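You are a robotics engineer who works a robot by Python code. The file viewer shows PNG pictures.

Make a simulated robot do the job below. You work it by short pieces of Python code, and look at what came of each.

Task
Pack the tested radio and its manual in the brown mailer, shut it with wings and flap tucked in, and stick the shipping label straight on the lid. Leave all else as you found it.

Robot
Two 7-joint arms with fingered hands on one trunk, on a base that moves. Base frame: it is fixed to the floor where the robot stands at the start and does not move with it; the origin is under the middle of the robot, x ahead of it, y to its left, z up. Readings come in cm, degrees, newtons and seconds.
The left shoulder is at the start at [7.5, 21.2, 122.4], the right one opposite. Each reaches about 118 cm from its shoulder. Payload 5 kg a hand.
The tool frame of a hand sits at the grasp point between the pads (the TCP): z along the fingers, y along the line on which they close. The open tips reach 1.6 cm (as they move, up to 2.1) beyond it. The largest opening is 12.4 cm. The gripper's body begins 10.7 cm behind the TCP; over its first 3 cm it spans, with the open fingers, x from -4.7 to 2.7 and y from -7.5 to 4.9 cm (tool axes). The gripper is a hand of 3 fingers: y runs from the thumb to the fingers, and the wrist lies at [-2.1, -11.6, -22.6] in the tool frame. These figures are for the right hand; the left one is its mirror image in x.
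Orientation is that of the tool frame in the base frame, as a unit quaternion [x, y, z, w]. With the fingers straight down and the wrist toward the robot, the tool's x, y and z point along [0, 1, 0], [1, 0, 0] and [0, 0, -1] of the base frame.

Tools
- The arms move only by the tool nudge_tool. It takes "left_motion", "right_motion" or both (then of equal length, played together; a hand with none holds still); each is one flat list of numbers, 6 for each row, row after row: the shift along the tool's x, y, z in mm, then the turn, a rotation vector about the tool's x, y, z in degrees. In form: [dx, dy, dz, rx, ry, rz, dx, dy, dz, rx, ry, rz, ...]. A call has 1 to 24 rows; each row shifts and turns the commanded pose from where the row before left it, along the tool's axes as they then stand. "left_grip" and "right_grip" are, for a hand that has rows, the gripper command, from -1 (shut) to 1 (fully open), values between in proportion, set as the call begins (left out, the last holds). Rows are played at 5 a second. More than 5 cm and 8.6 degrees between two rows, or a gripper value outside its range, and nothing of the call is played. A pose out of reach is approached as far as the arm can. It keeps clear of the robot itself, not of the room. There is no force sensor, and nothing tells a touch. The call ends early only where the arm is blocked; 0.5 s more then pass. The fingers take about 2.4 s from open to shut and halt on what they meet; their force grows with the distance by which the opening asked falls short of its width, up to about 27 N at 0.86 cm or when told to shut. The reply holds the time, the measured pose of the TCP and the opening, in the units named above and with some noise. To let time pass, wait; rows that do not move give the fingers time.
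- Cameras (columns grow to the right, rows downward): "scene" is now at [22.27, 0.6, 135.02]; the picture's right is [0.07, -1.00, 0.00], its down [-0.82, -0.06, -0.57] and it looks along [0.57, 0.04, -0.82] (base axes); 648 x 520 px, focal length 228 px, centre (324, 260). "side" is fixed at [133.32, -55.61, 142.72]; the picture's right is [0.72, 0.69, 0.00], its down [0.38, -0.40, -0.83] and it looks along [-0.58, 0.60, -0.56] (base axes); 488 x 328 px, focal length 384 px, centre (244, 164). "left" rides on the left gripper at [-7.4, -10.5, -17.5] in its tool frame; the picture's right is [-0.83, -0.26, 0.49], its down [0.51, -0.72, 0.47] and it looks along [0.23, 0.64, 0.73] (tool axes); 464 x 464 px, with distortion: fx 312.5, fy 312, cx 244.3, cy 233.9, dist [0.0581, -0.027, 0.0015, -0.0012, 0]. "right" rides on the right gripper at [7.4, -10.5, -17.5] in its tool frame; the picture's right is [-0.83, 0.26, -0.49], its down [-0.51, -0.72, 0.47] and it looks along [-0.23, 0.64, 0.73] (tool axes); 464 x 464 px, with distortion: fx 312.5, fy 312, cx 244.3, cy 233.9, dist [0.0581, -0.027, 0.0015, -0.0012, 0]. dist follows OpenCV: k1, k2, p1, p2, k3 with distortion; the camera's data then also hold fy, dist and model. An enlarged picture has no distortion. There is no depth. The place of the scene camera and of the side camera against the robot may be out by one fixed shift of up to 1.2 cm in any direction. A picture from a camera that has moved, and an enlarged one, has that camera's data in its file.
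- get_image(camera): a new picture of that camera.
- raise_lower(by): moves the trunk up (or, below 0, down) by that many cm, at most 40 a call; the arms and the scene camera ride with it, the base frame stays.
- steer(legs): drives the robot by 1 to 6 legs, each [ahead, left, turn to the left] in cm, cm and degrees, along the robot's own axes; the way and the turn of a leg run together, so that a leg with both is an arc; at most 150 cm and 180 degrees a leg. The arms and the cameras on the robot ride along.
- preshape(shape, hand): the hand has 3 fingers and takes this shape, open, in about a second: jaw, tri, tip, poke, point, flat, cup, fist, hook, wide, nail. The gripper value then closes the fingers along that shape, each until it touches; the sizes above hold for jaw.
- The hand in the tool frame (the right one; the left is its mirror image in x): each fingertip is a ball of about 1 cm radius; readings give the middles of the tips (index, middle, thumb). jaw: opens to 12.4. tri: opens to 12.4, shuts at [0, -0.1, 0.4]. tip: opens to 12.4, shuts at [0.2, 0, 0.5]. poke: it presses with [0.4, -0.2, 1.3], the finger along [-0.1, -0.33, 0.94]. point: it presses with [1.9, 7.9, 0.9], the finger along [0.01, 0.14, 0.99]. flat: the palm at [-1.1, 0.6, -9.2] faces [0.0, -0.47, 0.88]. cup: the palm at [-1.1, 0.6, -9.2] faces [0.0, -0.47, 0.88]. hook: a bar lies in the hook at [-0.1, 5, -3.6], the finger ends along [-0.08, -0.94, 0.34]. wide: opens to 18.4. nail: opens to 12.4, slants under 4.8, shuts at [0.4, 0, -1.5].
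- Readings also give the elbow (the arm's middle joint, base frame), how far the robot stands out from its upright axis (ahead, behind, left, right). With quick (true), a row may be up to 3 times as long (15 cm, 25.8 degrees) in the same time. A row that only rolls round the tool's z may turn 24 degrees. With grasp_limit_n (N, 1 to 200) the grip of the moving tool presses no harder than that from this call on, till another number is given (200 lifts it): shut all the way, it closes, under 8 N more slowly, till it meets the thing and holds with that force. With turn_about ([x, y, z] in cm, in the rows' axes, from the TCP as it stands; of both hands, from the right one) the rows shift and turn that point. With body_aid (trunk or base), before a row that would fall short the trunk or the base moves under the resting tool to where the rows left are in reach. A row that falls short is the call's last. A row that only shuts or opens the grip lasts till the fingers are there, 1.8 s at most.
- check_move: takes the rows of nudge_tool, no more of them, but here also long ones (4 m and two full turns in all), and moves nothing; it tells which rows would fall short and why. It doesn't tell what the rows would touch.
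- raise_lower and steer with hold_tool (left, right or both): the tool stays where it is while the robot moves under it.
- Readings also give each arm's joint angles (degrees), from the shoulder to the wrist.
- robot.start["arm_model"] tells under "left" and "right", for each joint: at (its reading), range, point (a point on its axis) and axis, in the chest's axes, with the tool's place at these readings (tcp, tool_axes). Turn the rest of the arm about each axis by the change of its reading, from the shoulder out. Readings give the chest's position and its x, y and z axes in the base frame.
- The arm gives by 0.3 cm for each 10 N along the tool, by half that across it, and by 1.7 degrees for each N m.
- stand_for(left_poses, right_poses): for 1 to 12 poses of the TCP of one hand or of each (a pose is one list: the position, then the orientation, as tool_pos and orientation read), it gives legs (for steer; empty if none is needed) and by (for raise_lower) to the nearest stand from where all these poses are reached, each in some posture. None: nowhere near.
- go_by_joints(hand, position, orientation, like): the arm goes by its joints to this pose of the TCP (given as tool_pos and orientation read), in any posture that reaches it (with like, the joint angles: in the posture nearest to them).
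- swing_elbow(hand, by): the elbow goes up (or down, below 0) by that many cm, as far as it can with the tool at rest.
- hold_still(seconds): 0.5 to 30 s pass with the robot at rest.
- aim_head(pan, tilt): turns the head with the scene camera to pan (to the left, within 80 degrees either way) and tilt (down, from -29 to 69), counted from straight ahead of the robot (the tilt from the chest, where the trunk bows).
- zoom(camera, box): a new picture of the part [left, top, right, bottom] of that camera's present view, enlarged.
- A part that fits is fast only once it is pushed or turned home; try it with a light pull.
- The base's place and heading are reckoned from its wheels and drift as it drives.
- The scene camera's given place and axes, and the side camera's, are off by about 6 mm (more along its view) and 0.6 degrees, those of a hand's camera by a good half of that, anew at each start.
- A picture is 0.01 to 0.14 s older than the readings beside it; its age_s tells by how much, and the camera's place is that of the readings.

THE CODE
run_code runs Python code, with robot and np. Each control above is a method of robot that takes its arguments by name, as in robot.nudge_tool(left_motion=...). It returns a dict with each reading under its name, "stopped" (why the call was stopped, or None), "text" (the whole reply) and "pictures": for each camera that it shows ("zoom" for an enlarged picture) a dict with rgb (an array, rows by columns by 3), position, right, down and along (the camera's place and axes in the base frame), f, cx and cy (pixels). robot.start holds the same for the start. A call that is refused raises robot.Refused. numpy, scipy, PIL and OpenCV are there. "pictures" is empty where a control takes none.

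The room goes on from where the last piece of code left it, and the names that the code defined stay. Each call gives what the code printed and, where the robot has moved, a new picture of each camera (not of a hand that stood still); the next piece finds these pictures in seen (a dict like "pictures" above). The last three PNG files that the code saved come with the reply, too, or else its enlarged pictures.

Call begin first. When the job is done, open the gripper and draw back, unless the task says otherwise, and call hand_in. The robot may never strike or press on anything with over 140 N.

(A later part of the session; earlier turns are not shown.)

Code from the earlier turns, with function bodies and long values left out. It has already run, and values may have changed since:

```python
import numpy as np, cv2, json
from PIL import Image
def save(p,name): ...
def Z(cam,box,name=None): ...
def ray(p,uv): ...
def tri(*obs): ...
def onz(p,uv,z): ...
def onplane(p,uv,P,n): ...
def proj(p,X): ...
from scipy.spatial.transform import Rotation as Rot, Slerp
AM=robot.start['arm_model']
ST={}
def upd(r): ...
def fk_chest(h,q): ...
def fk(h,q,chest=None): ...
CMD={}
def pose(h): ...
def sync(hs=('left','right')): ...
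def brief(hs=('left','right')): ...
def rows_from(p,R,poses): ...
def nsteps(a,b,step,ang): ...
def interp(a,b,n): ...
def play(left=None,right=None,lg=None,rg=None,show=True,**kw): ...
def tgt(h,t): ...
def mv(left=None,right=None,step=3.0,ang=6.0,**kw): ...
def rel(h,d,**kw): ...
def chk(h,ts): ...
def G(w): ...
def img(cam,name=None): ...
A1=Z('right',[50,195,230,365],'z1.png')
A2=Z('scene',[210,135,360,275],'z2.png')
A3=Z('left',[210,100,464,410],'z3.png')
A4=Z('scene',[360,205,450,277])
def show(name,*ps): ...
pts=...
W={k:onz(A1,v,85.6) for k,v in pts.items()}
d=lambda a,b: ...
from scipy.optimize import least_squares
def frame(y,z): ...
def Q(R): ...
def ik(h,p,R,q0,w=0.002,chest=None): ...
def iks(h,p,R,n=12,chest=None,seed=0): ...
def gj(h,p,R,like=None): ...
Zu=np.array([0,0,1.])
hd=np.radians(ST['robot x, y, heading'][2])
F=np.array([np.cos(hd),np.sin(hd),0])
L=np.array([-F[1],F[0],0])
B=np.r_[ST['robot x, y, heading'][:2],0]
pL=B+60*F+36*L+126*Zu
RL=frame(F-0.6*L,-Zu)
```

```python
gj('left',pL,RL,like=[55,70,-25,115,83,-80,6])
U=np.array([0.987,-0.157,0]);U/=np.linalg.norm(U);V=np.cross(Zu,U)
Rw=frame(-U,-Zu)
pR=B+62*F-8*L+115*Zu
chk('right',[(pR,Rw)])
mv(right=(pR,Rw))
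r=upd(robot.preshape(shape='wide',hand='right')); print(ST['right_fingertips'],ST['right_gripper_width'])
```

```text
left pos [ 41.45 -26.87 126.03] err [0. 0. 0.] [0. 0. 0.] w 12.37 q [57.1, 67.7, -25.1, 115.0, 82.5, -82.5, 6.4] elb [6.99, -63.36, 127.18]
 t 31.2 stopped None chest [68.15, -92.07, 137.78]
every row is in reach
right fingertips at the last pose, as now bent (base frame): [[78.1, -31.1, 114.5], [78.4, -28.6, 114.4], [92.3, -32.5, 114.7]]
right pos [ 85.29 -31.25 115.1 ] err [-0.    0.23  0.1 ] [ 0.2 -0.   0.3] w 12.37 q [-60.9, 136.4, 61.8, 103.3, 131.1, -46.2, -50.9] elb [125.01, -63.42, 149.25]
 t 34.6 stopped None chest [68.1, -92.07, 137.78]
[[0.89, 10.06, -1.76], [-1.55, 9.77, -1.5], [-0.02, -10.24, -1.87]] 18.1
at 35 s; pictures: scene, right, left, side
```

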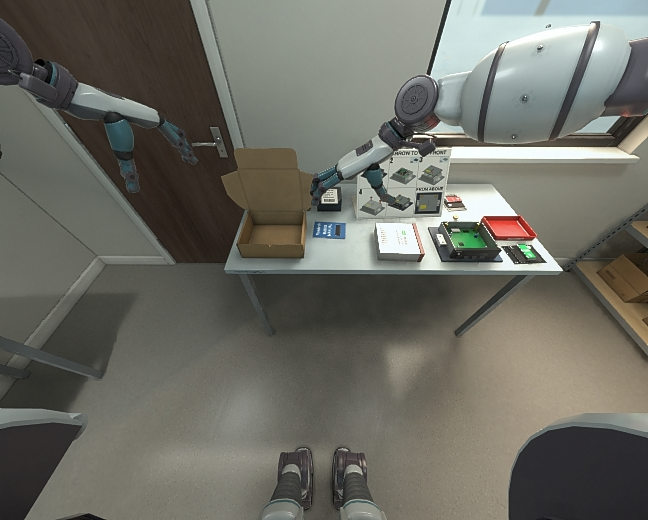

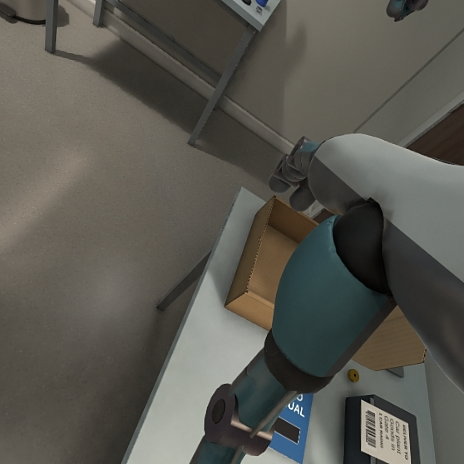

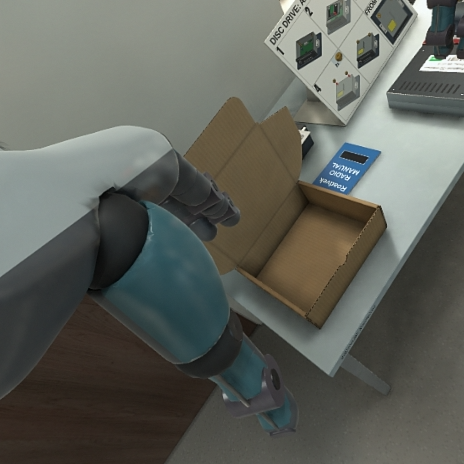

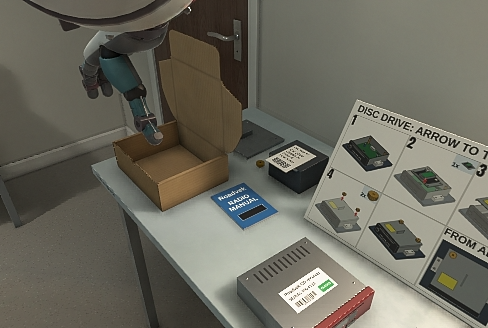

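```python
def rect(p,O,ex,ey,xr,yr,s=25,grid=1,name=None,ret=False):
    # resample picture p on the plane O+x*ex+y*ey ; y grows upward
    xs=np.arange(xr[0],xr[1],1/s); ys=np.arange(yr[1],yr[0],-1/s)
    X,Y=np.meshgrid(xs,ys); P=np.array(O)+X[...,None]*np.array(ex)+Y[...,None]*np.array(ey)
    uv=proj(p,P.reshape(-1,3)).reshape(X.shape+(2,)).astype(np.float32)
    im=cv2.remap(p['rgb'],uv[...,0],uv[...,1],cv2.INTER_CUBIC).copy()
    if grid:
        ov=im.copy()
        for x in np.arange(np.ceil(xr[0]/grid)*grid,xr[1],grid):
            c=int(round((x-xr[0])*s)); cv2.line(ov,(c,0),(c,im.shape[0]),(255,255,0) if abs(x%(5*grid))<1e-6 else (0,255,255),1)
        for y in np.arange(np.ceil(yr[0]/grid)*grid,yr[1],grid):
            c=int(round((yr[1]-y)*s)); cv2.line(ov,(0,c),(im.shape[1],c),(255,255,0) if abs(y%(5*grid))<1e-6 else (0,255,255),1)
        im=cv2.addWeighted(im,0.78,ov,0.22,0)
        for x in np.arange(np.ceil(xr[0]/grid/5)*grid*5,xr[1],grid*5): cv2.putText(im,'%g'%x,(int((x-xr[0])*s)+2,12),0,0.45,(255,0,0),1)
        for y in np.arange(np.ceil(yr[0]/grid/5)*grid*5,yr[1],grid*5): cv2.putText(im,'%g'%y,(2,int((yr[1]-y)*s)-2),0,0.45,(255,0,0),1)
    if name: Image.fromarray(im).save(name)
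    if ret: return im
def around(cam,P,rad,ref=None):
    ref=ref or img(cam); c=proj(ref,P)[0]; dist=(np.array(P)-ref['position'])@ref['along']; r=rad/dist*ref['f']
    H,Wd=ref['rgb'].shape[:2]; a=Wd/H
    return Z(cam,[max(0,c[0]-r*a),max(0,c[1]-r),min(Wd,c[0]+r*a),min(H,c[1]+r)])
mv(right=(pR+20*Zu-4*L*0,None))
upd(robot.aim_head(pan=-10,tilt=10))
p,R=pose('right'); z=around('scene',p-7*R[:,2],14); save(z,'z1.png')
rect(z,p,-R[:,1],-R[:,2],(-15,15),(-4,22),name='z2.png')
```

```text
right pos [ 84.91 -31.25 134.94] err [-0.38  0.23 -0.06] [-0.   0.   0.1] w 18.38 q [-48.5, 137.5, 68.1, 98.0, 139.7, -61.0, -46.3] elb [123.47, -65.98, 156.87]
 t 37.5 stopped None chest [68.18, -91.9, 137.71]
at 39 s; pictures: scene, right, side, z1.png, z2.png
```

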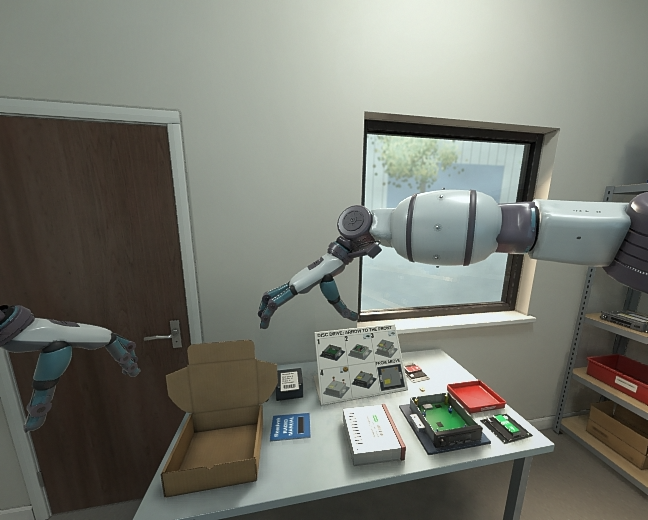

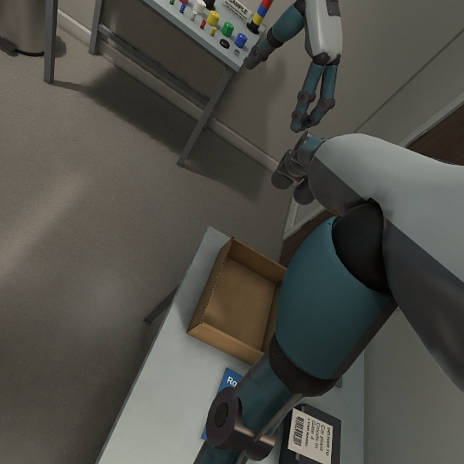

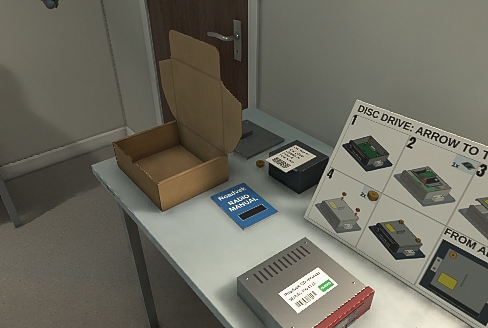

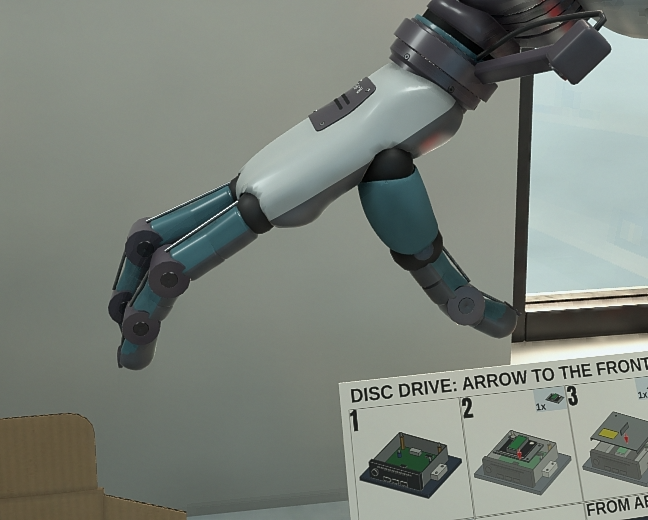

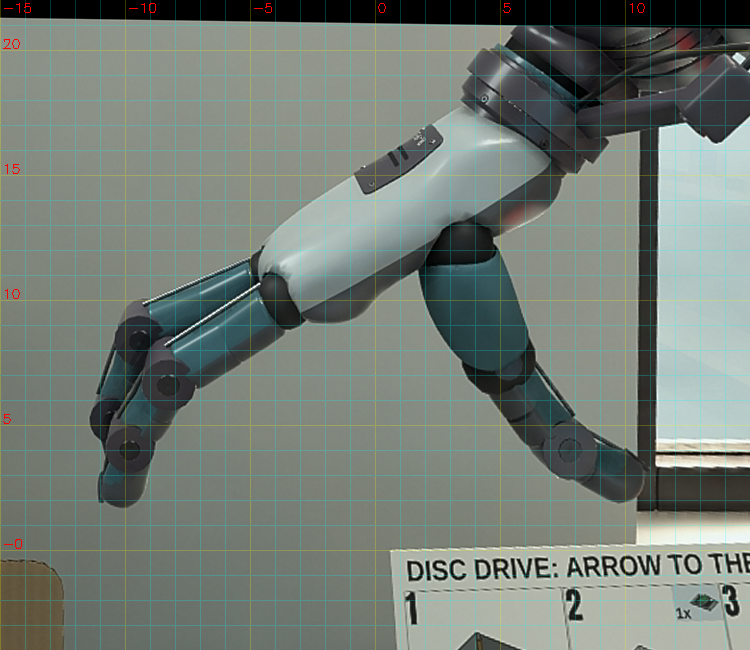

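```python
r=upd(robot.preshape(shape='flat',hand='right'))
for i in range(6):
    r=upd(robot.hold_still(seconds=0.7)); print(ST['right_tool_pos'],ST['right_orientation'],ST['left_tool_pos'],ST['robot x, y, heading'],ST['chest position'])
print(ST['right_fingertips'],ST['right_gripper_width'],CMD['right'][0])
p,R=pose('right'); z=around('scene',p-7*R[:,2]+2*R[:,1],15); save(z,'z1.png')
rect(z,p,-R[:,1],-R[:,2],(-16,14),(-4,22),name='z2.png')
```

```text
[84.92, -31.29, 134.9] [-0.65, 0.76, -0.001, 0.0] [41.48, -26.93, 125.93] [68.1, -91.58, 81.4] [68.16, -91.93, 137.71]
[84.92, -31.28, 134.9] [-0.65, 0.76, -0.001, 0.0] [41.48, -26.93, 125.93] [68.1, -91.58, 81.4] [68.17, -91.92, 137.71]
[84.92, -31.28, 134.9] [-0.65, 0.76, -0.001, 0.0] [41.48, -26.93, 125.93] [68.1, -91.58, 81.4] [68.17, -91.92, 137.71]
[84.92, -31.28, 134.9] [-0.65, 0.76, -0.001, 0.0] [41.48, -26.92, 125.93] [68.1, -91.58, 81.4] [68.17, -91.92, 137.71]
[84.92, -31.28, 134.9] [-0.65, 0.76, -0.001, 0.0] [41.48, -26.92, 125.93] [68.1, -91.58, 81.4] [68.17, -91.92, 137.71]
[84.92, -31.28, 134.9] [-0.65, 0.76, -0.001, 0.0] [41.48, -26.92, 125.93] [68.1, -91.58, 81.4] [68.17, -91.92, 137.71]
[[1.63, 11.82, -2.98], [-1.45, 13.04, -2.45], [5.11, 6.9, -5.84]] 11.91 [ 85.29124234 -31.48338712 135.        ]
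at 44 s; pictures: scene, right, side, z1.png, z2.png
```

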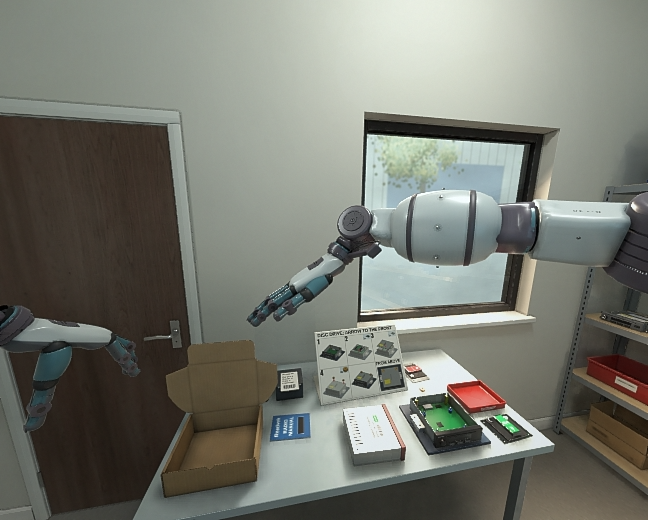

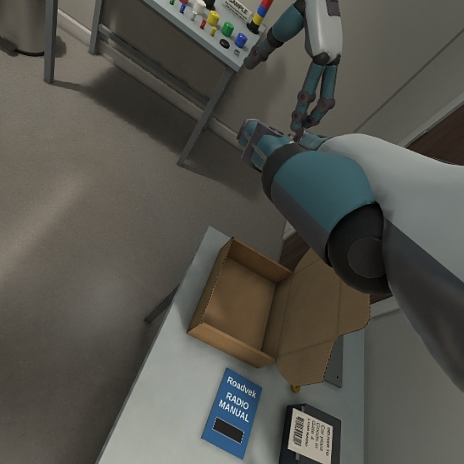

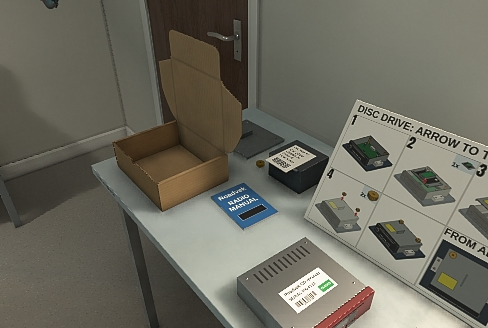

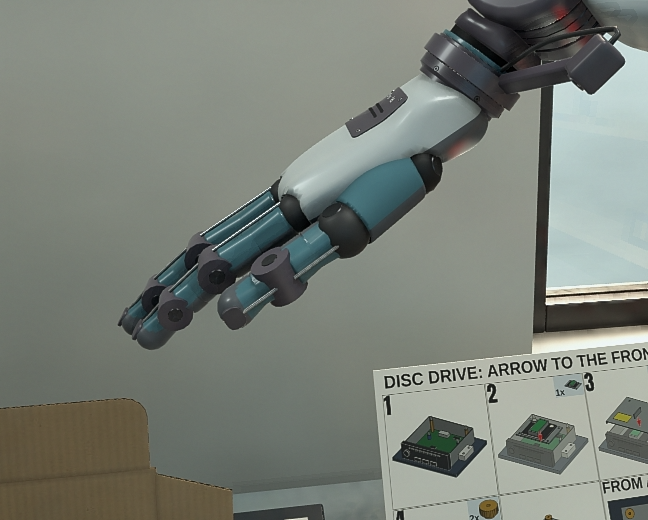

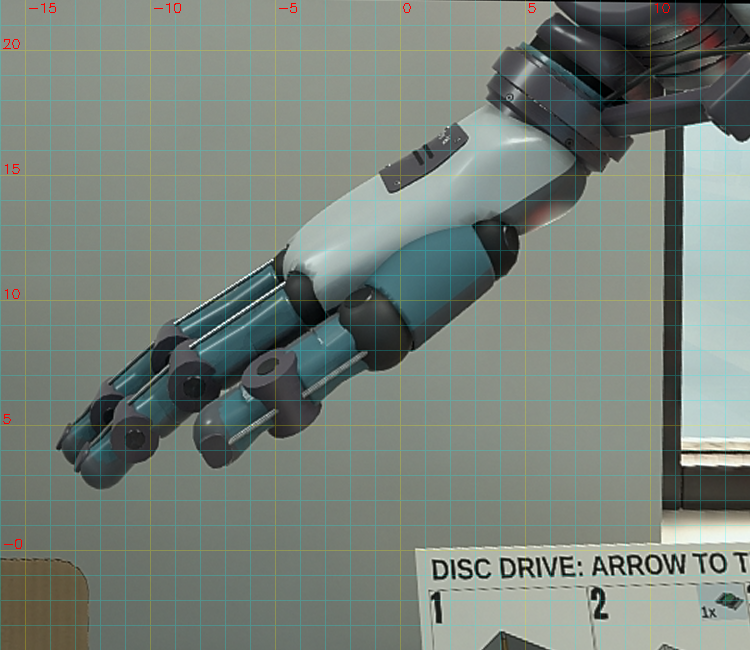

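```python
r=upd(robot.steer(legs=[[16,-4,0]])); sync(); brief(); print(ST['robot x, y, heading'])
upd(robot.preshape(shape='flat',hand='left')); upd(robot.aim_head(pan=0,tilt=42))
upd(robot.hold_still(seconds=0.6)); sync()
print(ST['left_fingertips'],ST['right_fingertips'])
def rot(ax,deg): 
    ax=np.array(ax,float); return Rot.from_rotvec(ax/np.linalg.norm(ax)*np.radians(deg)).as_matrix()
def flatR(h,Ud,a=42,lean=8,yaw=7):
    Vd=np.cross(Zu,Ud); s=1 if h=='right' else -1
    f=-Zu; n=-s*Ud; ca,sa=np.cos(np.radians(a)),np.sin(np.radians(a))
    R=frame(ca*f-sa*n, sa*f+ca*n)
    return rot(Ud,lean)@rot(Zu,-s*yaw)@R
for h in('right','left'):
    R=flatR(h,U); t=np.array(ST[h+'_fingertips'])
    print(h,(np.stack([U,V,Zu])@R@t.T).T.round(2), (np.stack([U,V,Zu])@R@np.array([7.4*(1 if h=='right' else -1),-10.5,-17.5])).round(1))
    for C in [np.array([111.5,-16.3,83]),np.array([60,-6,83]),np.array([60,-8,96])]:
        tip=C+(9.7 if h=='right' else -9.7)*U; p=tip-R@t[:2].mean(0)
        print(C,[(round(m),q.round(0).tolist(),e.round(0).tolist()) for m,q,e in iks(h,p,R,8)[:3]])
```

```text
left pos [ 47.92 -11.48 125.89] err [0. 0. 0.] [0. 0. 0.] w 12.37 q [57.1, 67.7, -25.1, 115.0, 82.5, -82.5, 6.4] elb [13.37, -48.11, 126.86]
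right pos [ 91.45 -15.91 134.77] err [0. 0. 0.] [0. 0. 0.] w 11.91 q [-48.4, 137.5, 68.1, 98.1, 139.7, -61.1, -46.3] elb [130.26, -50.91, 156.93]
 t 46.1 stopped None chest [74.55, -76.54, 137.65]
[75.05, -75.76, 81.1]
[[-1.64, 11.8, -3.0], [1.52, 13.12, -2.41], [-5.18, 6.98, -5.81]] [[1.63, 11.82, -2.98], [-1.45, 13.04, -2.45], [5.11, 6.9, -5.84]]
right [[10.25  1.33 -6.67]
 [10.29 -1.58 -8.35]
 [ 9.51  4.11 -0.65]] [ 6.8  3.8 20.2]
[111.5 -16.3  83. ] [(42, [63.0, 61.0, -74.0, 102.0, -107.0, 65.0, -43.0], [139.0, -62.0, 123.0]), (42, [80.0, 61.0, -96.0, 102.0, -102.0, 56.0, -41.0], [139.0, -60.0, 129.0]), (42, [50.0, 57.0, -56.0, 102.0, -112.0, 73.0, -46.0], [137.0, -64.0, 118.0])]
[60 -6 83] [(31, [74.0, 8.0, -86.0, 81.0, -120.0, 73.0, -9.0], [105.0, -35.0, 118.0]), (30, [84.0, 7.0, -100.0, 81.0, -110.0, 64.0, -4.0], [105.0, -33.0, 125.0]), (30, [68.0, 7.0, -79.0, 81.0, -126.0, 78.0, -12.0], [105.0, -37.0, 114.0])]
[60 -8 96] [(33, [83.0, 10.0, -85.0, 91.0, -112.0, 80.0, -3.0], [108.0, -33.0, 125.0]), (32, [96.0, 9.0, -101.0, 91.0, -100.0, 67.0, 1.0], [107.0, -32.0, 135.0]), (32, [80.0, 10.0, -81.0, 91.0, -115.0, 83.0, -4.0], [107.0, -34.0, 123.0])]
left [[-10.25   1.33  -6.64]
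 [-10.31  -1.64  -8.45]
 [ -9.55   4.19  -0.72]] [-6.8  3.8 20.2]
[111.5 -16.3  83. ] [(29, [73.0, 6.0, -87.0, 83.0, -121.0, 74.0, -6.0], [59.0, -28.0, 118.0]), (29, [83.0, 6.0, -100.0, 83.0, -112.0, 65.0, -2.0], [60.0, -26.0, 124.0]), (29, [68.0, 6.0, -80.0, 83.0, -127.0, 79.0, -10.0], [59.0, -30.0, 114.0])]
[60 -6 83] [(45, [66.0, 57.0, -77.0, 99.0, -107.0, 65.0, -43.0], [20.0, -41.0, 123.0]), (45, [82.0, 58.0, -98.0, 99.0, -101.0, 56.0, -41.0], [20.0, -39.0, 129.0]), (42, [54.0, 54.0, -59.0, 99.0, -112.0, 73.0, -46.0], [21.0, -43.0, 118.0])]
[60 -8 96] [(36, [73.0, 62.0, -72.0, 108.0, -101.0, 75.0, -39.0], [18.0, -42.0, 128.0]), (36, [87.0, 63.0, -90.0, 108.0, -97.0, 68.0, -38.0], [17.0, -41.0, 133.0]), (32, [68.0, 61.0, -65.0, 108.0, 77.0, -78.0, 140.0], [18.0, -42.0, 125.0])]
at 49 s; pictures: scene, right, left, side
```

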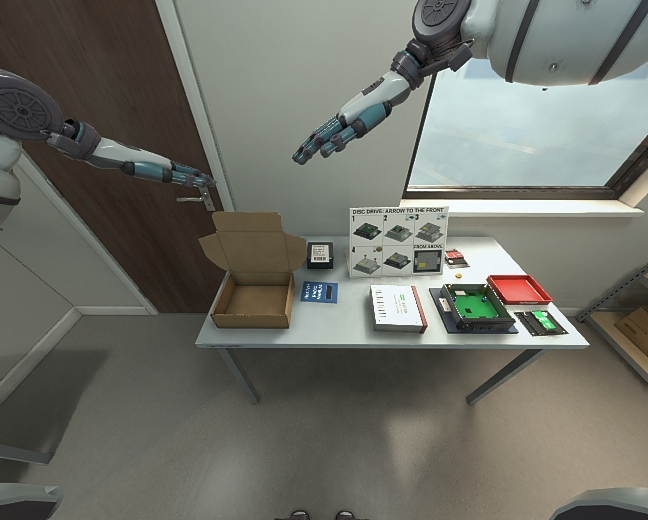

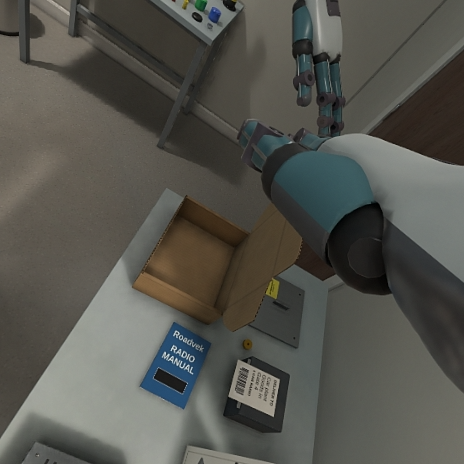

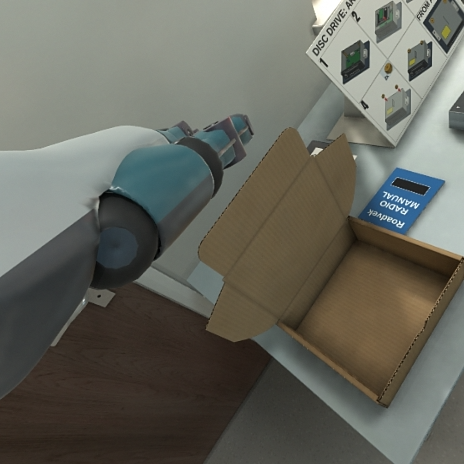

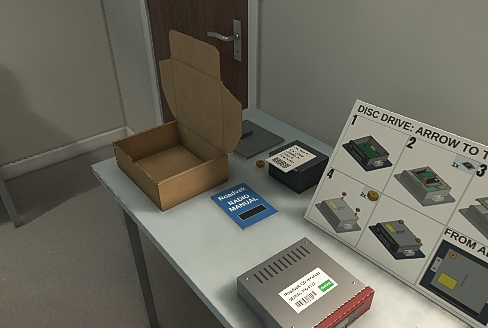

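```python
s=seen['scene']
c1=onz(s,(195.5,344),80.3); c2=onz(s,(589,346),80.3); print(c1,c2)
U=(c2-c1)/np.linalg.norm(c2-c1); V=np.cross(Zu,U); O=np.r_[c1[:2],0]; print(np.degrees(np.arctan2(U[1],U[0])))
def T(u,v,z): return O+u*U+v*V+z*Zu
def toT(P): return (np.array(P)-O)@np.stack([U,V,Zu],1)
print('manual',toT(onz(s,(319,292),80.8)),'label',toT(onz(s,(320,254),88.3)),'radio',toT(onz(s,(399,305),85.3)))
CAMT={}
for h,sg in(('right',1),('left',-1)):
    p,R=pose(h); c=seen[h]
    CAMT[h]=(R.T@(c['position']-p), R.T@np.stack([c['right'],c['down'],c['along']],1))
print(CAMT)
def campose(h,C,look,up):
    a=np.array(look)-C; a/=np.linalg.norm(a); d=-np.array(up,float); d-=a*(d@a); d/=np.linalg.norm(d)
    Rc=np.stack([np.cross(d,a),d,a],1); R=Rc@CAMT[h][1].T
    u_,_,vt=np.linalg.svd(R); R=u_@vt
    return C-R@CAMT[h][0],R
def tipsT(h,p,R): return toT(p+np.array(ST[h+'_fingertips'])@R.T).round(1)
def lookpose(h,C,look,updeg,lift=12):
    up=rot(Zu,updeg)@V
    p,R=campose(h,C,look,up); Rc=R@CAMT[h][1]
    return campose(h,C,C+rot(Rc[:,0],lift)@Rc[:,2],-Rc[:,1])
cal={'right':[lookpose('right',T(70,-8,128),T(55,20,82),70),lookpose('right',T(55,-12,128),T(55,20,82),20),lookpose('right',T(78,8,130),T(55,22,82),110),lookpose('right',T(45,-15,128),T(55,20,82),-25)],
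     'left':[lookpose('left',T(30,-14,128),T(55,20,82),-70),lookpose('left',T(48,-12,130),T(55,20,82),-20),lookpose('left',T(45,-5,132),T(55,22,82),-110),lookpose('left',T(58,-15,128),T(55,20,82),25)]}
for h in cal:
    q=np.array(ST[h+'_joint angles'])
    for p,R in cal[h]:
        q,e=ik(h,p,R,q); print(h,tipsT(h,p,R)[1],toT(p).round(0),q.round(0),round(e,2),toT(fk(h,q)[2][3]).round(0))
```

```text
[ 39.26 -17.59  80.3 ] [171.32 -38.79  80.3 ]
-9.120055901675457
manual [41.68858125 22.76558791 80.8       ] label [41.90057994 38.16384939 88.3       ] radio [71.38839174 12.95914833 85.3       ]
{'right': (array([  7.384547  , -10.45439342, -17.43454685]), array([[-0.82841092, -0.50818148, -0.23573874],
       [ 0.26088661, -0.72231858,  0.64045914],
       [-0.49577432,  0.46913818,  0.73092163]])), 'left': (array([ -7.45343661, -10.51586732, -17.34484699]), array([[-0.82917028,  0.50839328,  0.23254154],
       [-0.26255431, -0.72123601,  0.64097308],
       [ 0.49354846,  0.47048574,  0.73156451]]))}
right [ 54.6  11.9 113.1] [ 64.   3. 110.] [-53. 115.  48. 121. 105. -32.  -9.] 0.0 [107. -29. 146.]
right [ 56.   13.4 113.6] [ 55.   1. 110.] [-63. 119.  56. 139.  35. -49. 101.] 0.0 [106. -25. 144.]
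right [ 55.6  15.  112.6] [ 69.  14. 111.] [-45. 144.  25.  90. -13.  52.  91.] 0.0 [ 92. -17. 158.]
right [ 59.4   5.8 113.4] [ 49.  -2. 111.] [-63. 144.  53. 141.  30. -85. 169.] 5.14 [ 91. -12. 148.]
left [ 48.3   6.1 117. ] [ 39.  -2. 112.] [ 47.  47. -37. 131.  71. -69.   6.] 0.0 [-11. -28. 113.]
left [ 49.   13.2 115. ] [ 50.   0. 112.] [ 39.  22. -38. 135.  26. -93.  62.] 0.0 [  7. -25. 100.]
left [ 62.    8.6 112.3] [ 49.   5. 113.] [  64.   17.  -47.  110.   61. -105.  -15.] 0.0 [ 11. -11. 113.]
left [ 45.8   6.1 111.6] [ 56.  -2. 111.] [ 19.  -2. -47. 135. -32. -98.  87.] 0.0 [ 28. -40.  91.]
at 49 s; pictures: none, as the robot has not moved
```

```python
CAMT['right']=(np.array([7.4,-10.5,-17.5]),CAMT['right'][1]); CAMT['left']=(np.array([-7.4,-10.5,-17.5]),CAMT['left'][1])
PATCH={'manual':T(41.7,22.8,80.8),'label':T(41.9,38.2,88.3),'radio':T(71.4,13,85.3)}
OBS=[]
def collect(cam):
    upd(robot.hold_still(seconds=1.0)); ref=img(cam); H,Wd=ref['rgb'].shape[:2]
    for k,P in PATCH.items():
        c=proj(ref,P)[0]
        if (P-ref['position'])@ref['along']>0 and 15<c[0]<Wd-15 and 15<c[1]<H-15:
            OBS.append((cam,k,around(cam,P,11,ref)))
    return ref
collect('scene'); collect('side'); collect('right'); collect('left')
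ims=[]
for p,R in cal['right'][:3]:
    sync('right'); mv(right=(p,R)); ims.append(collect('right')['rgb'])
sync('right'); mv(right=lookpose('right',T(105,-10,130),T(60,20,82),50)); ims.append(collect('right')['rgb'])
Image.fromarray(np.vstack([np.hstack(ims[:2]),np.hstack(ims[2:])])).save('z1.png')
```

```text
right pos [102.95 -24.93 110.25] err [-0.13 -0.15 -0.08] [ 0.3  0.1 -0.3] w 11.91 q [-46.2, 118.3, 39.0, 121.4, 108.3, -27.1, -10.6] elb [139.53, -62.98, 149.46]
 t 55.4 stopped None chest [74.64, -76.79, 137.69]
right pos [ 93.82 -25.51 110.39] err [0.04 0.32 0.04] [0.  0.2 0. ] w 11.91 q [-54.9, 122.6, 46.1, 138.1, 32.5, -45.1, 107.7] elb [138.12, -58.48, 148.43]
 t 58.6 stopped None chest [74.46, -76.75, 137.87]
right pos [109.67 -14.94 111.1 ] err [ 0.32  0.1  -0.15] [-0.3  0.  -0.1] w 11.91 q [-46.6, 142.7, 27.2, 89.8, -15.1, 52.7, 92.3] elb [128.19, -48.59, 157.32]
 t 63.0 stopped None chest [74.64, -76.68, 137.58]
right pos [129.47 -33.03 115.96] err [-0.06 -0.16  0.3 ] [-0.2 -0.   0.4] w 11.91 q [-2.1, 99.6, -12.0, 94.5, -6.6, 60.0, 122.1] elb [143.03, -80.8, 143.86]
 t 67.5 stopped None chest [74.54, -76.66, 137.75]
at 69 s; pictures: scene, right, side, z1.png
```

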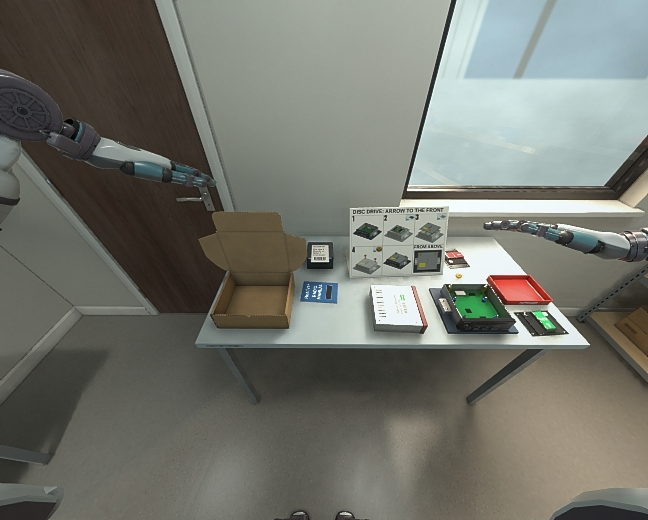

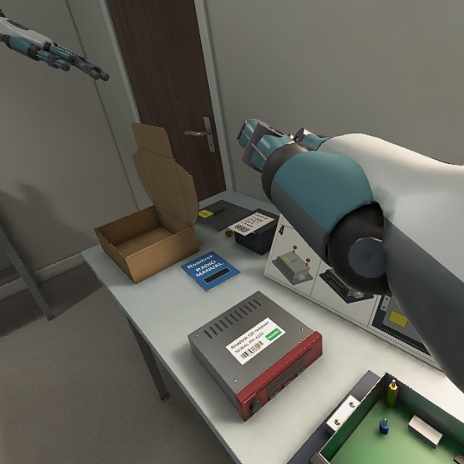

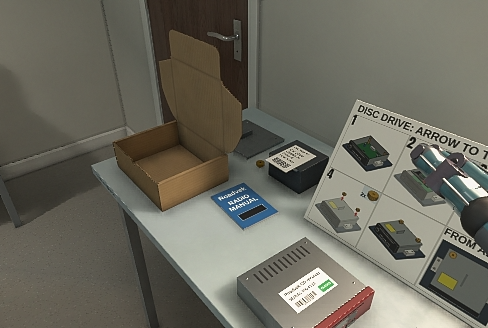

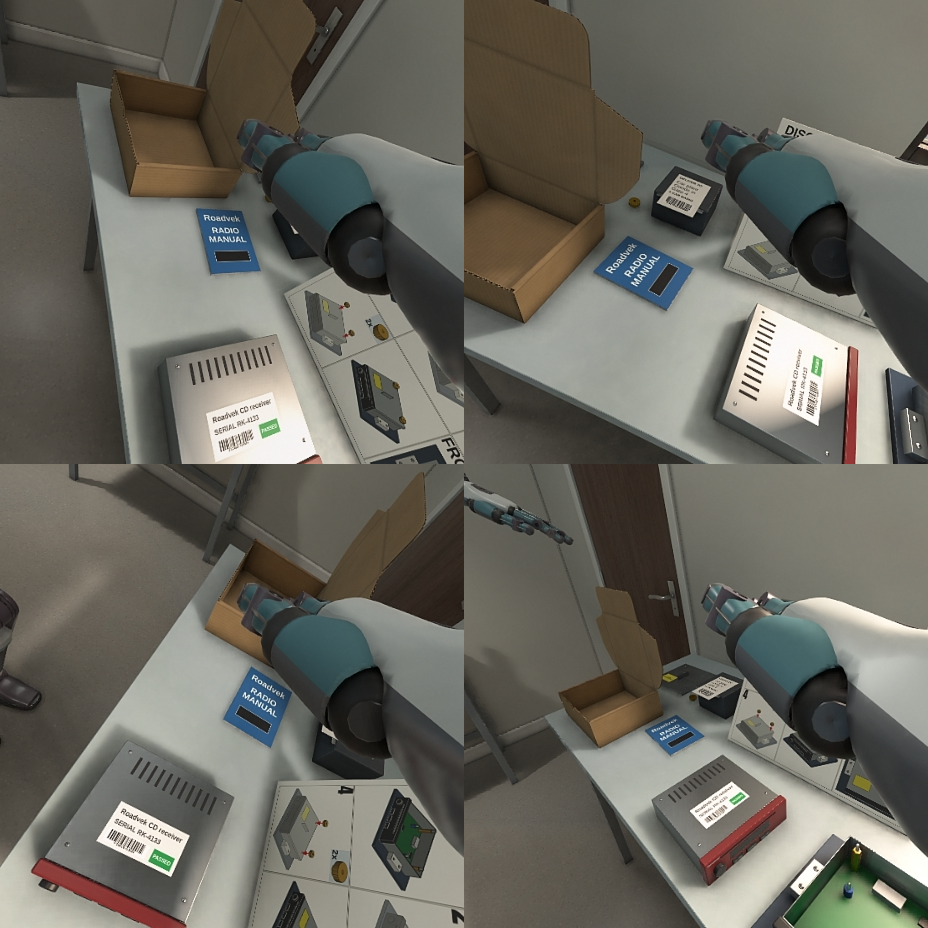

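```python
fas=around('right',T(80,12,83),11); save(fas,'z2.png')
ims=[]
for p,R in cal['left'][:3]:
    sync('left'); mv(left=(p,R)); ims.append(collect('left')['rgb'])
sync('left'); mv(left=lookpose('left',T(15,-18,130),T(45,18,82),-45)); ims.append(collect('left')['rgb'])
collect('scene')
Image.fromarray(np.vstack([np.hstack(ims[:2]),np.hstack(ims[2:])])).save('z1.png')
print(len(OBS))
```

```text
left pos [ 77.19 -25.61 112.2 ] err [ 0.07 -0.01 -0.12] [ 0.2  0.2 -0.1] w 11.89 q [47.4, 47.2, -37.9, 130.8, 71.2, -69.2, 5.9] elb [24.57, -43.15, 112.8]
 t 71.4 stopped None chest [74.52, -76.78, 137.77]
left pos [ 88.95 -25.57 112.42] err [ 0.02 -0.13  0.16] [-0.6  0.1  0.3] w 11.89 q [43.3, 25.3, -42.2, 135.0, 28.4, -90.8, 67.4] elb [40.14, -41.47, 102.88]
 t 74.9 stopped None chest [74.45, -76.74, 137.72]
left pos [ 88.45 -19.97 113.48] err [-0.02  0.08  0.01] [ 0.1 -0.  -0.3] w 11.89 q [71.8, 22.9, -57.1, 109.8, 68.5, -95.9, -10.9] elb [44.69, -28.43, 119.27]
 t 79.4 stopped None chest [74.52, -76.71, 137.72]
left pos [ 62.59 -27.61 114.76] err [ 0.03 -0.07  0.21] [ 0. -0.  0.] w 11.89 q [11.3, 74.7, -8.0, 134.2, 94.2, -40.4, 12.6] elb [9.03, -60.43, 124.65]
 t 83.9 stopped None chest [74.54, -76.92, 137.89]
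37
at 86 s; pictures: scene, left, side, z2.png, z1.png
```

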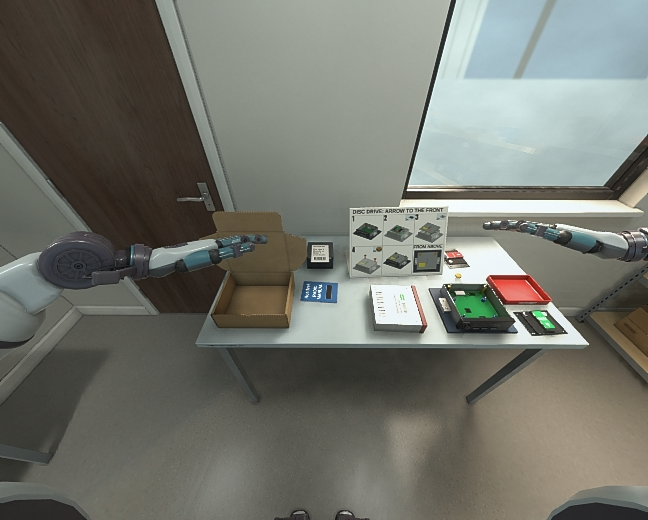

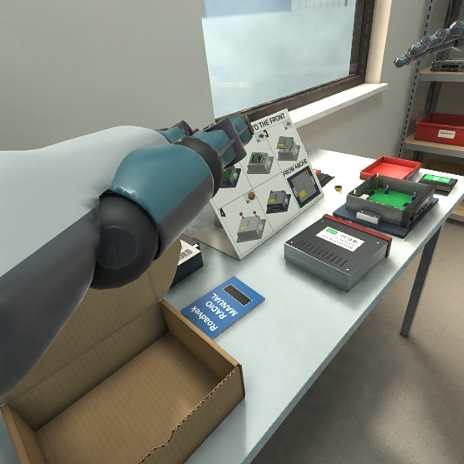

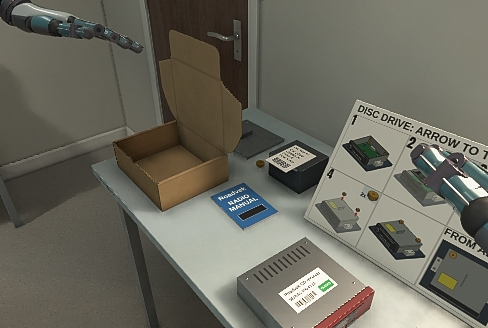

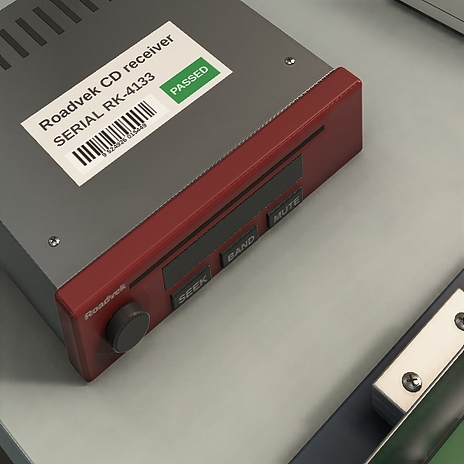

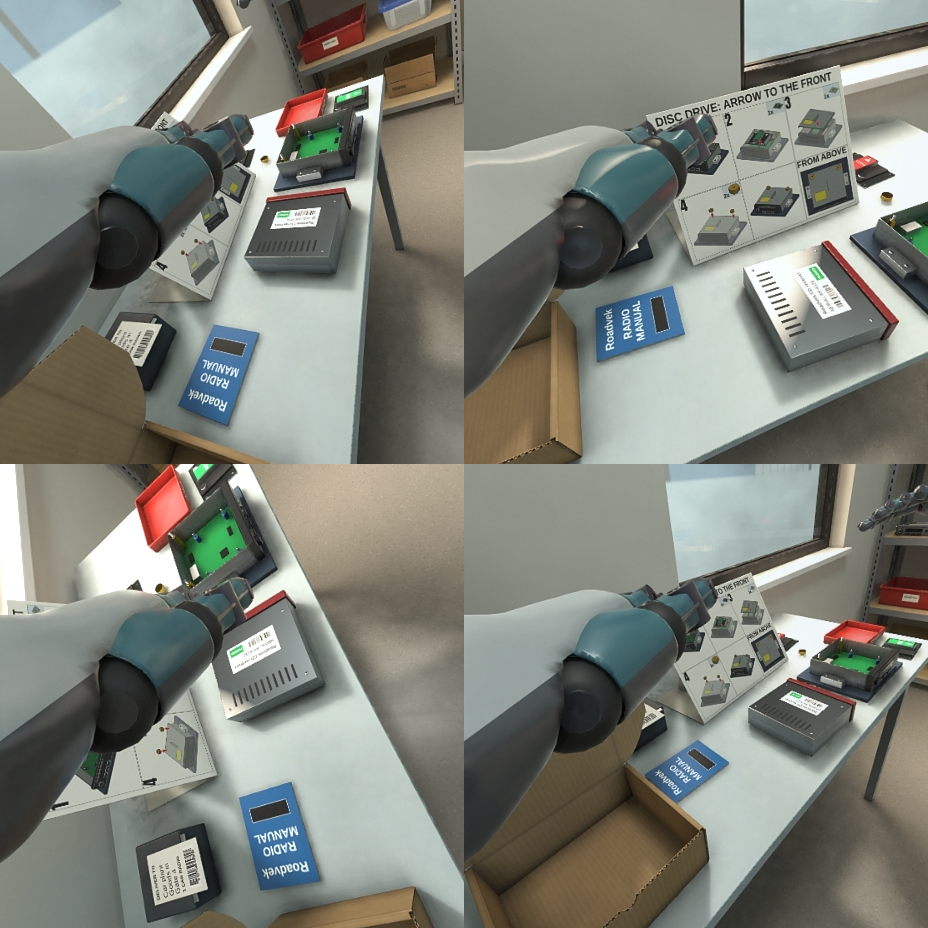

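```python
SC=30; HALF={'manual':(8.5,6.5),'label':(5,7),'radio':(9,10)}
def rp(p,k,m=0): 
    a,b=HALF[k]; return rect(p,PATCH[k],U,V,(-a-m,a+m),(-b-m,b+m),s=SC,grid=0,ret=True)
sift=cv2.SIFT_create(); bf=cv2.BFMatcher()
refs={}
for k in PATCH:
    cands=[o for o in OBS if o[1]==k and o[0]=='right']
    refs[k]=cands[{'manual':2,'label':2,'radio':3}[k]][2]
def feats(im): return sift.detectAndCompute(cv2.cvtColor(im,cv2.COLOR_RGB2GRAY),None)
KP={'manual':[(-5,-3.5),(5,-3.5),(5,3.5),(-5,3.5)],'label':[(-2.5,-3.5),(2.5,-3.5),(2.5,3.5),(-2.5,3.5)],'radio':[(-1,-3.5),(3,-3.5),(3,3.5),(-1,3.5)]}
def match(p,k,m=3.5):
    a,b=HALF[k]; r0=rp(refs[k],k); r1=rp(p,k,m)
    k0,d0=feats(r0); k1,d1=feats(r1)
    if d1 is None or len(k1)<5: return None
    ms=[x for x,y in bf.knnMatch(d0,d1,k=2) if x.distance<0.8*y.distance]
    if len(ms)<12: return None
    A,inl=cv2.estimateAffine2D(np.float32([k0[x.queryIdx].pt for x in ms]),np.float32([k1[x.trainIdx].pt for x in ms]),ransacReprojThreshold=2.5)
    if A is None or inl.sum()<25: return None
    out=[]
    for x,y in KP[k]:
        q=A@np.array([(x+a)*SC,(b-y)*SC,1]); P=PATCH[k]+(q[0]/SC-a-m)*U+(b+m-q[1]/SC)*V
        out.append(proj(p,P)[0])
    return np.array(out),int(inl.sum())
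M=[]
for i,(cam,k,p) in enumerate(OBS):
    m=match(p,k)
    if m: M.append((cam,k,p,m[0]))
    print(i,cam,k,m and m[1],end=' | ')
def corr(p,x):
    Rc=np.stack([p['right'],p['down'],p['along']],1); u_,_,vt=np.linalg.svd(Rc); Rc=u_@vt
    R2=Rc@Rot.from_rotvec(np.radians(x[3:])).as_matrix(); q=dict(p)
    q.update(position=p['position']+Rc@x[:3],right=R2[:,0],down=R2[:,1],along=R2[:,2]); return q
cams=['left','right','scene','side']; keys=list(PATCH)
X0=np.array([[PATCH[k]+x*U+y*V for x,y in KP[k]] for k in keys])
def resid(x,detail=False):
    c=x[:24].reshape(4,6); X=X0+x[24:].reshape(3,4,3); out=[]
    for cam,k,p,uv in M:
        q=corr(p,c[cams.index(cam)]); P=X[keys.index(k)]
        e=(proj(q,P)-uv)/p['f']*np.linalg.norm(P-q['position'],axis=1)[:,None]
        if detail: print(cam,k,e.mean(0).round(2),np.abs(e).max().round(2))
        out.append(e.ravel()/0.08)
    sig=np.array([[.35]*3+[.35]*3]*2+[[.8]*3+[.6]*3]+[[4]*3+[3]*3])
    return np.concatenate(out+[(c/sig).ravel(),((X[:,:,2]-X[:,:,2].mean(1,keepdims=True))/0.05)[[0,2]].ravel()])
sol=least_squares(resid,np.zeros(24+36),loss='soft_l1'); print(); resid(sol.x,True)
CAL=dict(zip(cams,sol.x[:24].reshape(4,6))); print({k:v.round(2) for k,v in CAL.items()})
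XS=X0+sol.x[24:].reshape(3,4,3); print(toT(XS).round(2))
```

```text
0 scene manual 111 | 1 scene label 155 | 2 scene radio 150 | 3 side manual 126 | 4 side label 78 | 5 side radio 175 | 6 right manual 183 | 7 right label 346 | 8 left manual 161 | 9 left label None | 10 right manual 170 | 11 right label None | 12 right radio 299 | 13 right manual 690 | 14 right label 994 | 15 right radio 295 | 16 right manual 164 | 17 right label None | 18 right radio 328 | 19 right manual 160 | 20 right label 198 | 21 right radio 1225 | 22 left manual 161 | 23 left label 232 | 24 left radio 270 | 25 left manual 160 | 26 left label None | 27 left radio 304 | 28 left manual 164 | 29 left label 358 | 30 left radio 297 | 31 left manual 140 | 32 left label 49 | 33 left radio 206 | 34 scene manual 108 | 35 scene label 113 | 36 scene radio 151 | 
scene manual [-0.    0.01] 0.02
scene label [ 0.   -0.02] 0.03
scene radio [-0.01 -0.01] 0.02
side manual [-0.  0.] 0.01
side label [ 0. -0.] 0.02
side radio [-0. -0.] 0.01
right manual [-0.02 -0.02] 0.03
right label [-0.02 -0.01] 0.02
left manual [-0.02 -0.04] 0.07
right manual [-0.22 -0.04] 0.23
right radio [-0.25 -0.04] 0.26
right manual [0.01 0.03] 0.04
right label [ 0.01 -0.  ] 0.02
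right radio [0.11 0.  ] 0.12
right manual [ 0.15 -0.03] 0.16
right radio [0.11 0.05] 0.12
right manual [0.01 0.05] 0.06
right label [0.   0.01] 0.01
right radio [-0.05  0.02] 0.05
left manual [-0.07  0.03] 0.09
left label [-0.05  0.  ] 0.06
left radio [-0.1   0.06] 0.1
left manual [ 0.07 -0.09] 0.1
left radio [ 0.08 -0.  ] 0.09
left manual [-0.03 -0.  ] 0.04
left label [ 0.02 -0.03] 0.06
left radio [0.   0.02] 0.04
left manual [0.04 0.04] 0.06
left label [-0.    0.01] 0.03
left radio [ 0.03 -0.  ] 0.04
scene manual [-0.    0.01] 0.01
scene label [0.01 0.01] 0.02
scene radio [0.01 0.  ] 0.01
{'left': array([-0.28,  0.1 ,  0.26, -0.31,  0.33, -0.15]), 'right': array([ 0.23,  0.38, -0.11, -0.35, -0.26,  0.31]), 'scene': array([ 0.24,  0.44, -1.28, -0.55, -0.09, -0.3 ]), 'side': array([-0.87,  1.68, -1.96, -0.14,  1.24,  1.29])}
[[[36.95 18.69 80.52]
  [46.95 18.67 80.52]
  [46.97 25.64 80.5 ]
  [36.97 25.65 80.5 ]]

 [[39.53 34.63 87.5 ]
  [44.59 34.63 87.47]
  [44.62 41.63 87.46]
  [39.57 41.63 87.49]]

 [[70.83  8.87 84.99]
  [74.81  8.88 84.99]
  [74.83 15.83 84.97]
  [70.85 15.82 84.98]]]
at 86 s; pictures: none, as the robot has not moved
```

```python
def img(cam,name=None):
    p=corr(robot.get_image(camera=cam)['pictures'][cam],CAL[cam])
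    if name: save(p,name)
    return p
def Z(cam,box,name=None):
    p=corr(robot.zoom(camera=cam,box=[int(round(b)) for b in box])['pictures']['zoom'],CAL[cam])
    if name: save(p,name)
    return p
def top(p,z,ur,vr,**kw): return rect(p,T(0,0,z),U,V,ur,vr,**kw)
def front(p,v,ur,zr,**kw): return rect(p,T(0,v,0),U,Zu,ur,zr,**kw)
def sidev(p,u,vr,zr,**kw): return rect(p,T(u,0,0),V,Zu,vr,zr,**kw)
sync('left'); mv(left=lookpose('left',T(0,-25,130),T(30,18,82),-45)); upd(robot.hold_still(seconds=0.8))
b1=around('scene',T(19,15,88),17); b2=around('side',T(19,15,88),17); b3=around('left',T(19,15,88),18)
r1=around('scene',T(71,13,84),12)
top(r1,85,(58,86),(0,25),s=32,name='z1.png')
save(b1,'z2.png'); save(b3,'z3.png')
```

```text
left pos [ 46.34 -30.39 115.16] err [ 0.    0.14 -0.3 ] [ 0.  0. -0.] w 11.89 q [-22.1, 56.8, 39.5, 129.8, 107.6, -62.7, -14.1] elb [11.55, -75.23, 114.87]
 t 87.9 stopped None chest [74.56, -76.77, 137.91]
at 89 s; pictures: scene, left, side, z1.png, z2.png, z3.png
```

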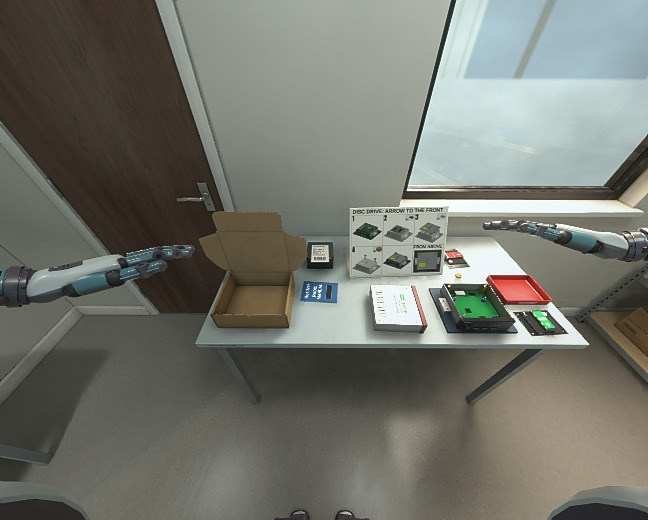

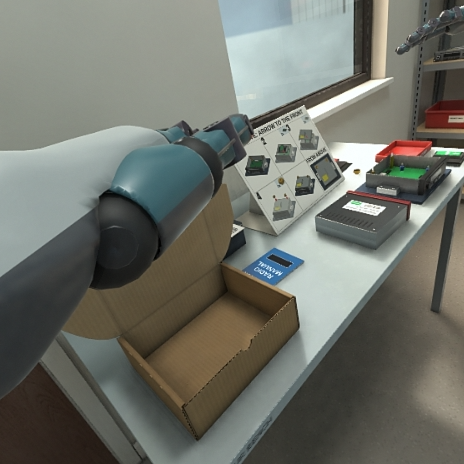

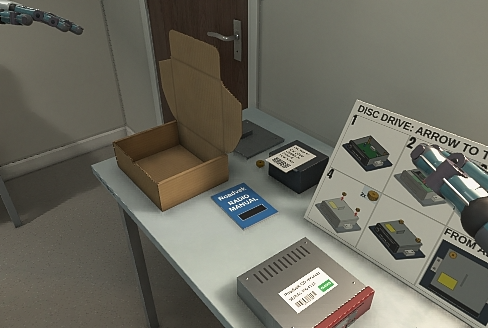

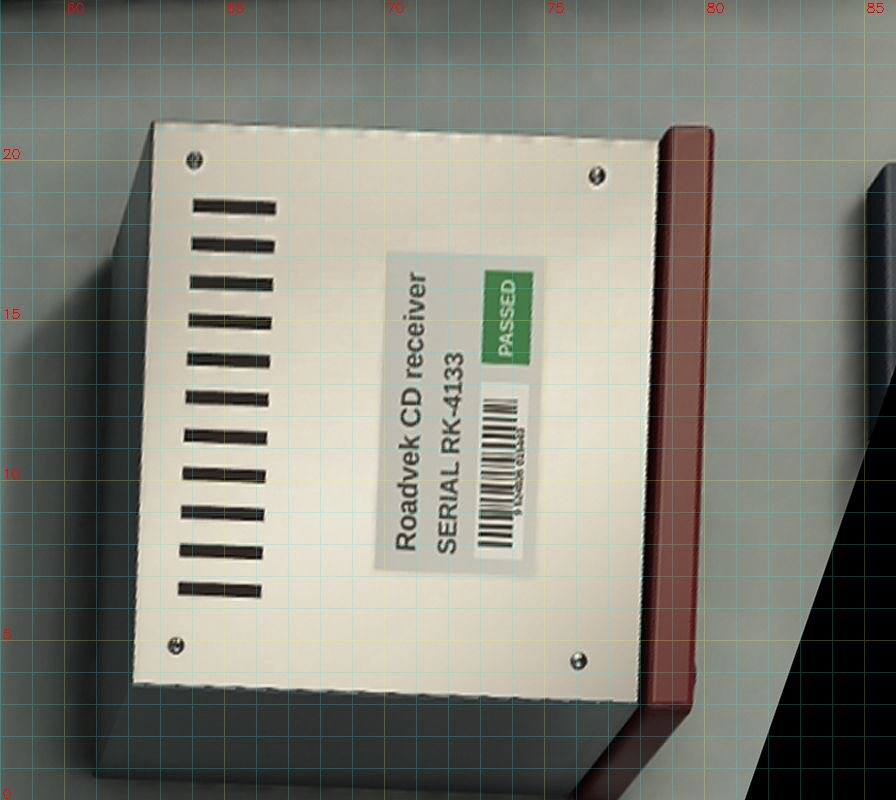

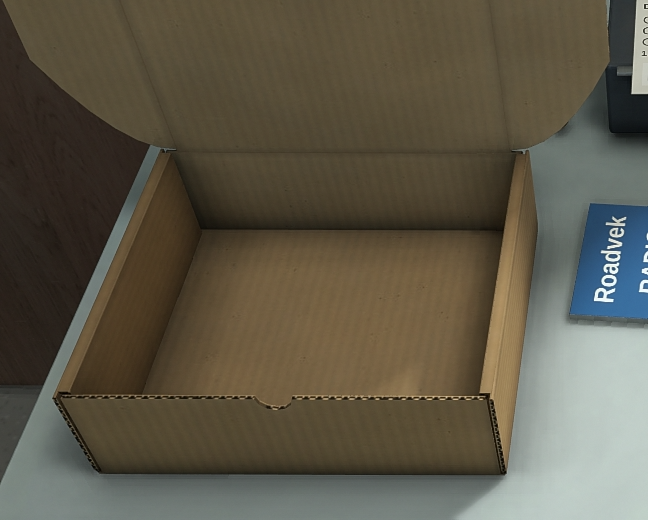

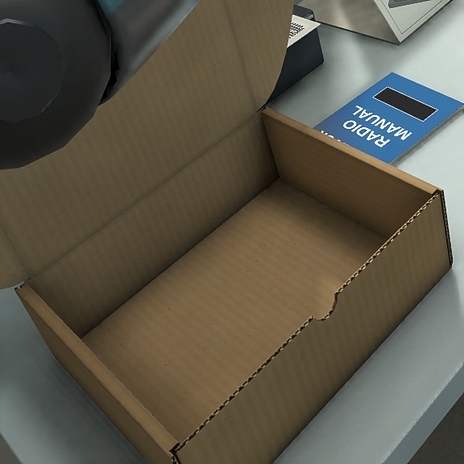

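```python
def triT(*o):
    X,e=tri(*o); return toT(X).round(2),e
print('FL inner top',triT((b1,(60,394)),(b3,(176,446))))
print('FR outer top',triT((b1,(494,398)),(b3,(443,191))))
print('FR bottom',triT((b1,(507,473)),(b3,(453,266))))
print('BR floor',triT((b1,(503,231)),(b3,(279,178))))
print('notch',triT((b1,(255,398)),(b3,(313,319))))
lid=around('scene',T(19,25,100),20)
a=top(b1,88.2,(3,35),(2,28),s=30,name='z1.png'); top(b2,88.2,(3,35),(2,28),s=30,name='z2.png')
front(lid,25.2,(-2,40),(85,119),s=24,name='z3.png')
```

```text
FL inner top (array([ 6.12,  4.11, 88.72]), np.float64(0.06))
FR outer top (array([31.59,  4.34, 88.17]), np.float64(0.08))
FR bottom (array([31.52,  4.33, 79.86]), np.float64(0.1))
BR floor (array([29.23, 22.67, 81.94]), np.float64(0.13))
notch (array([17.39,  4.33, 88.04]), np.float64(0.02))
at 89 s; pictures: z1.png, z2.png, z3.png
```

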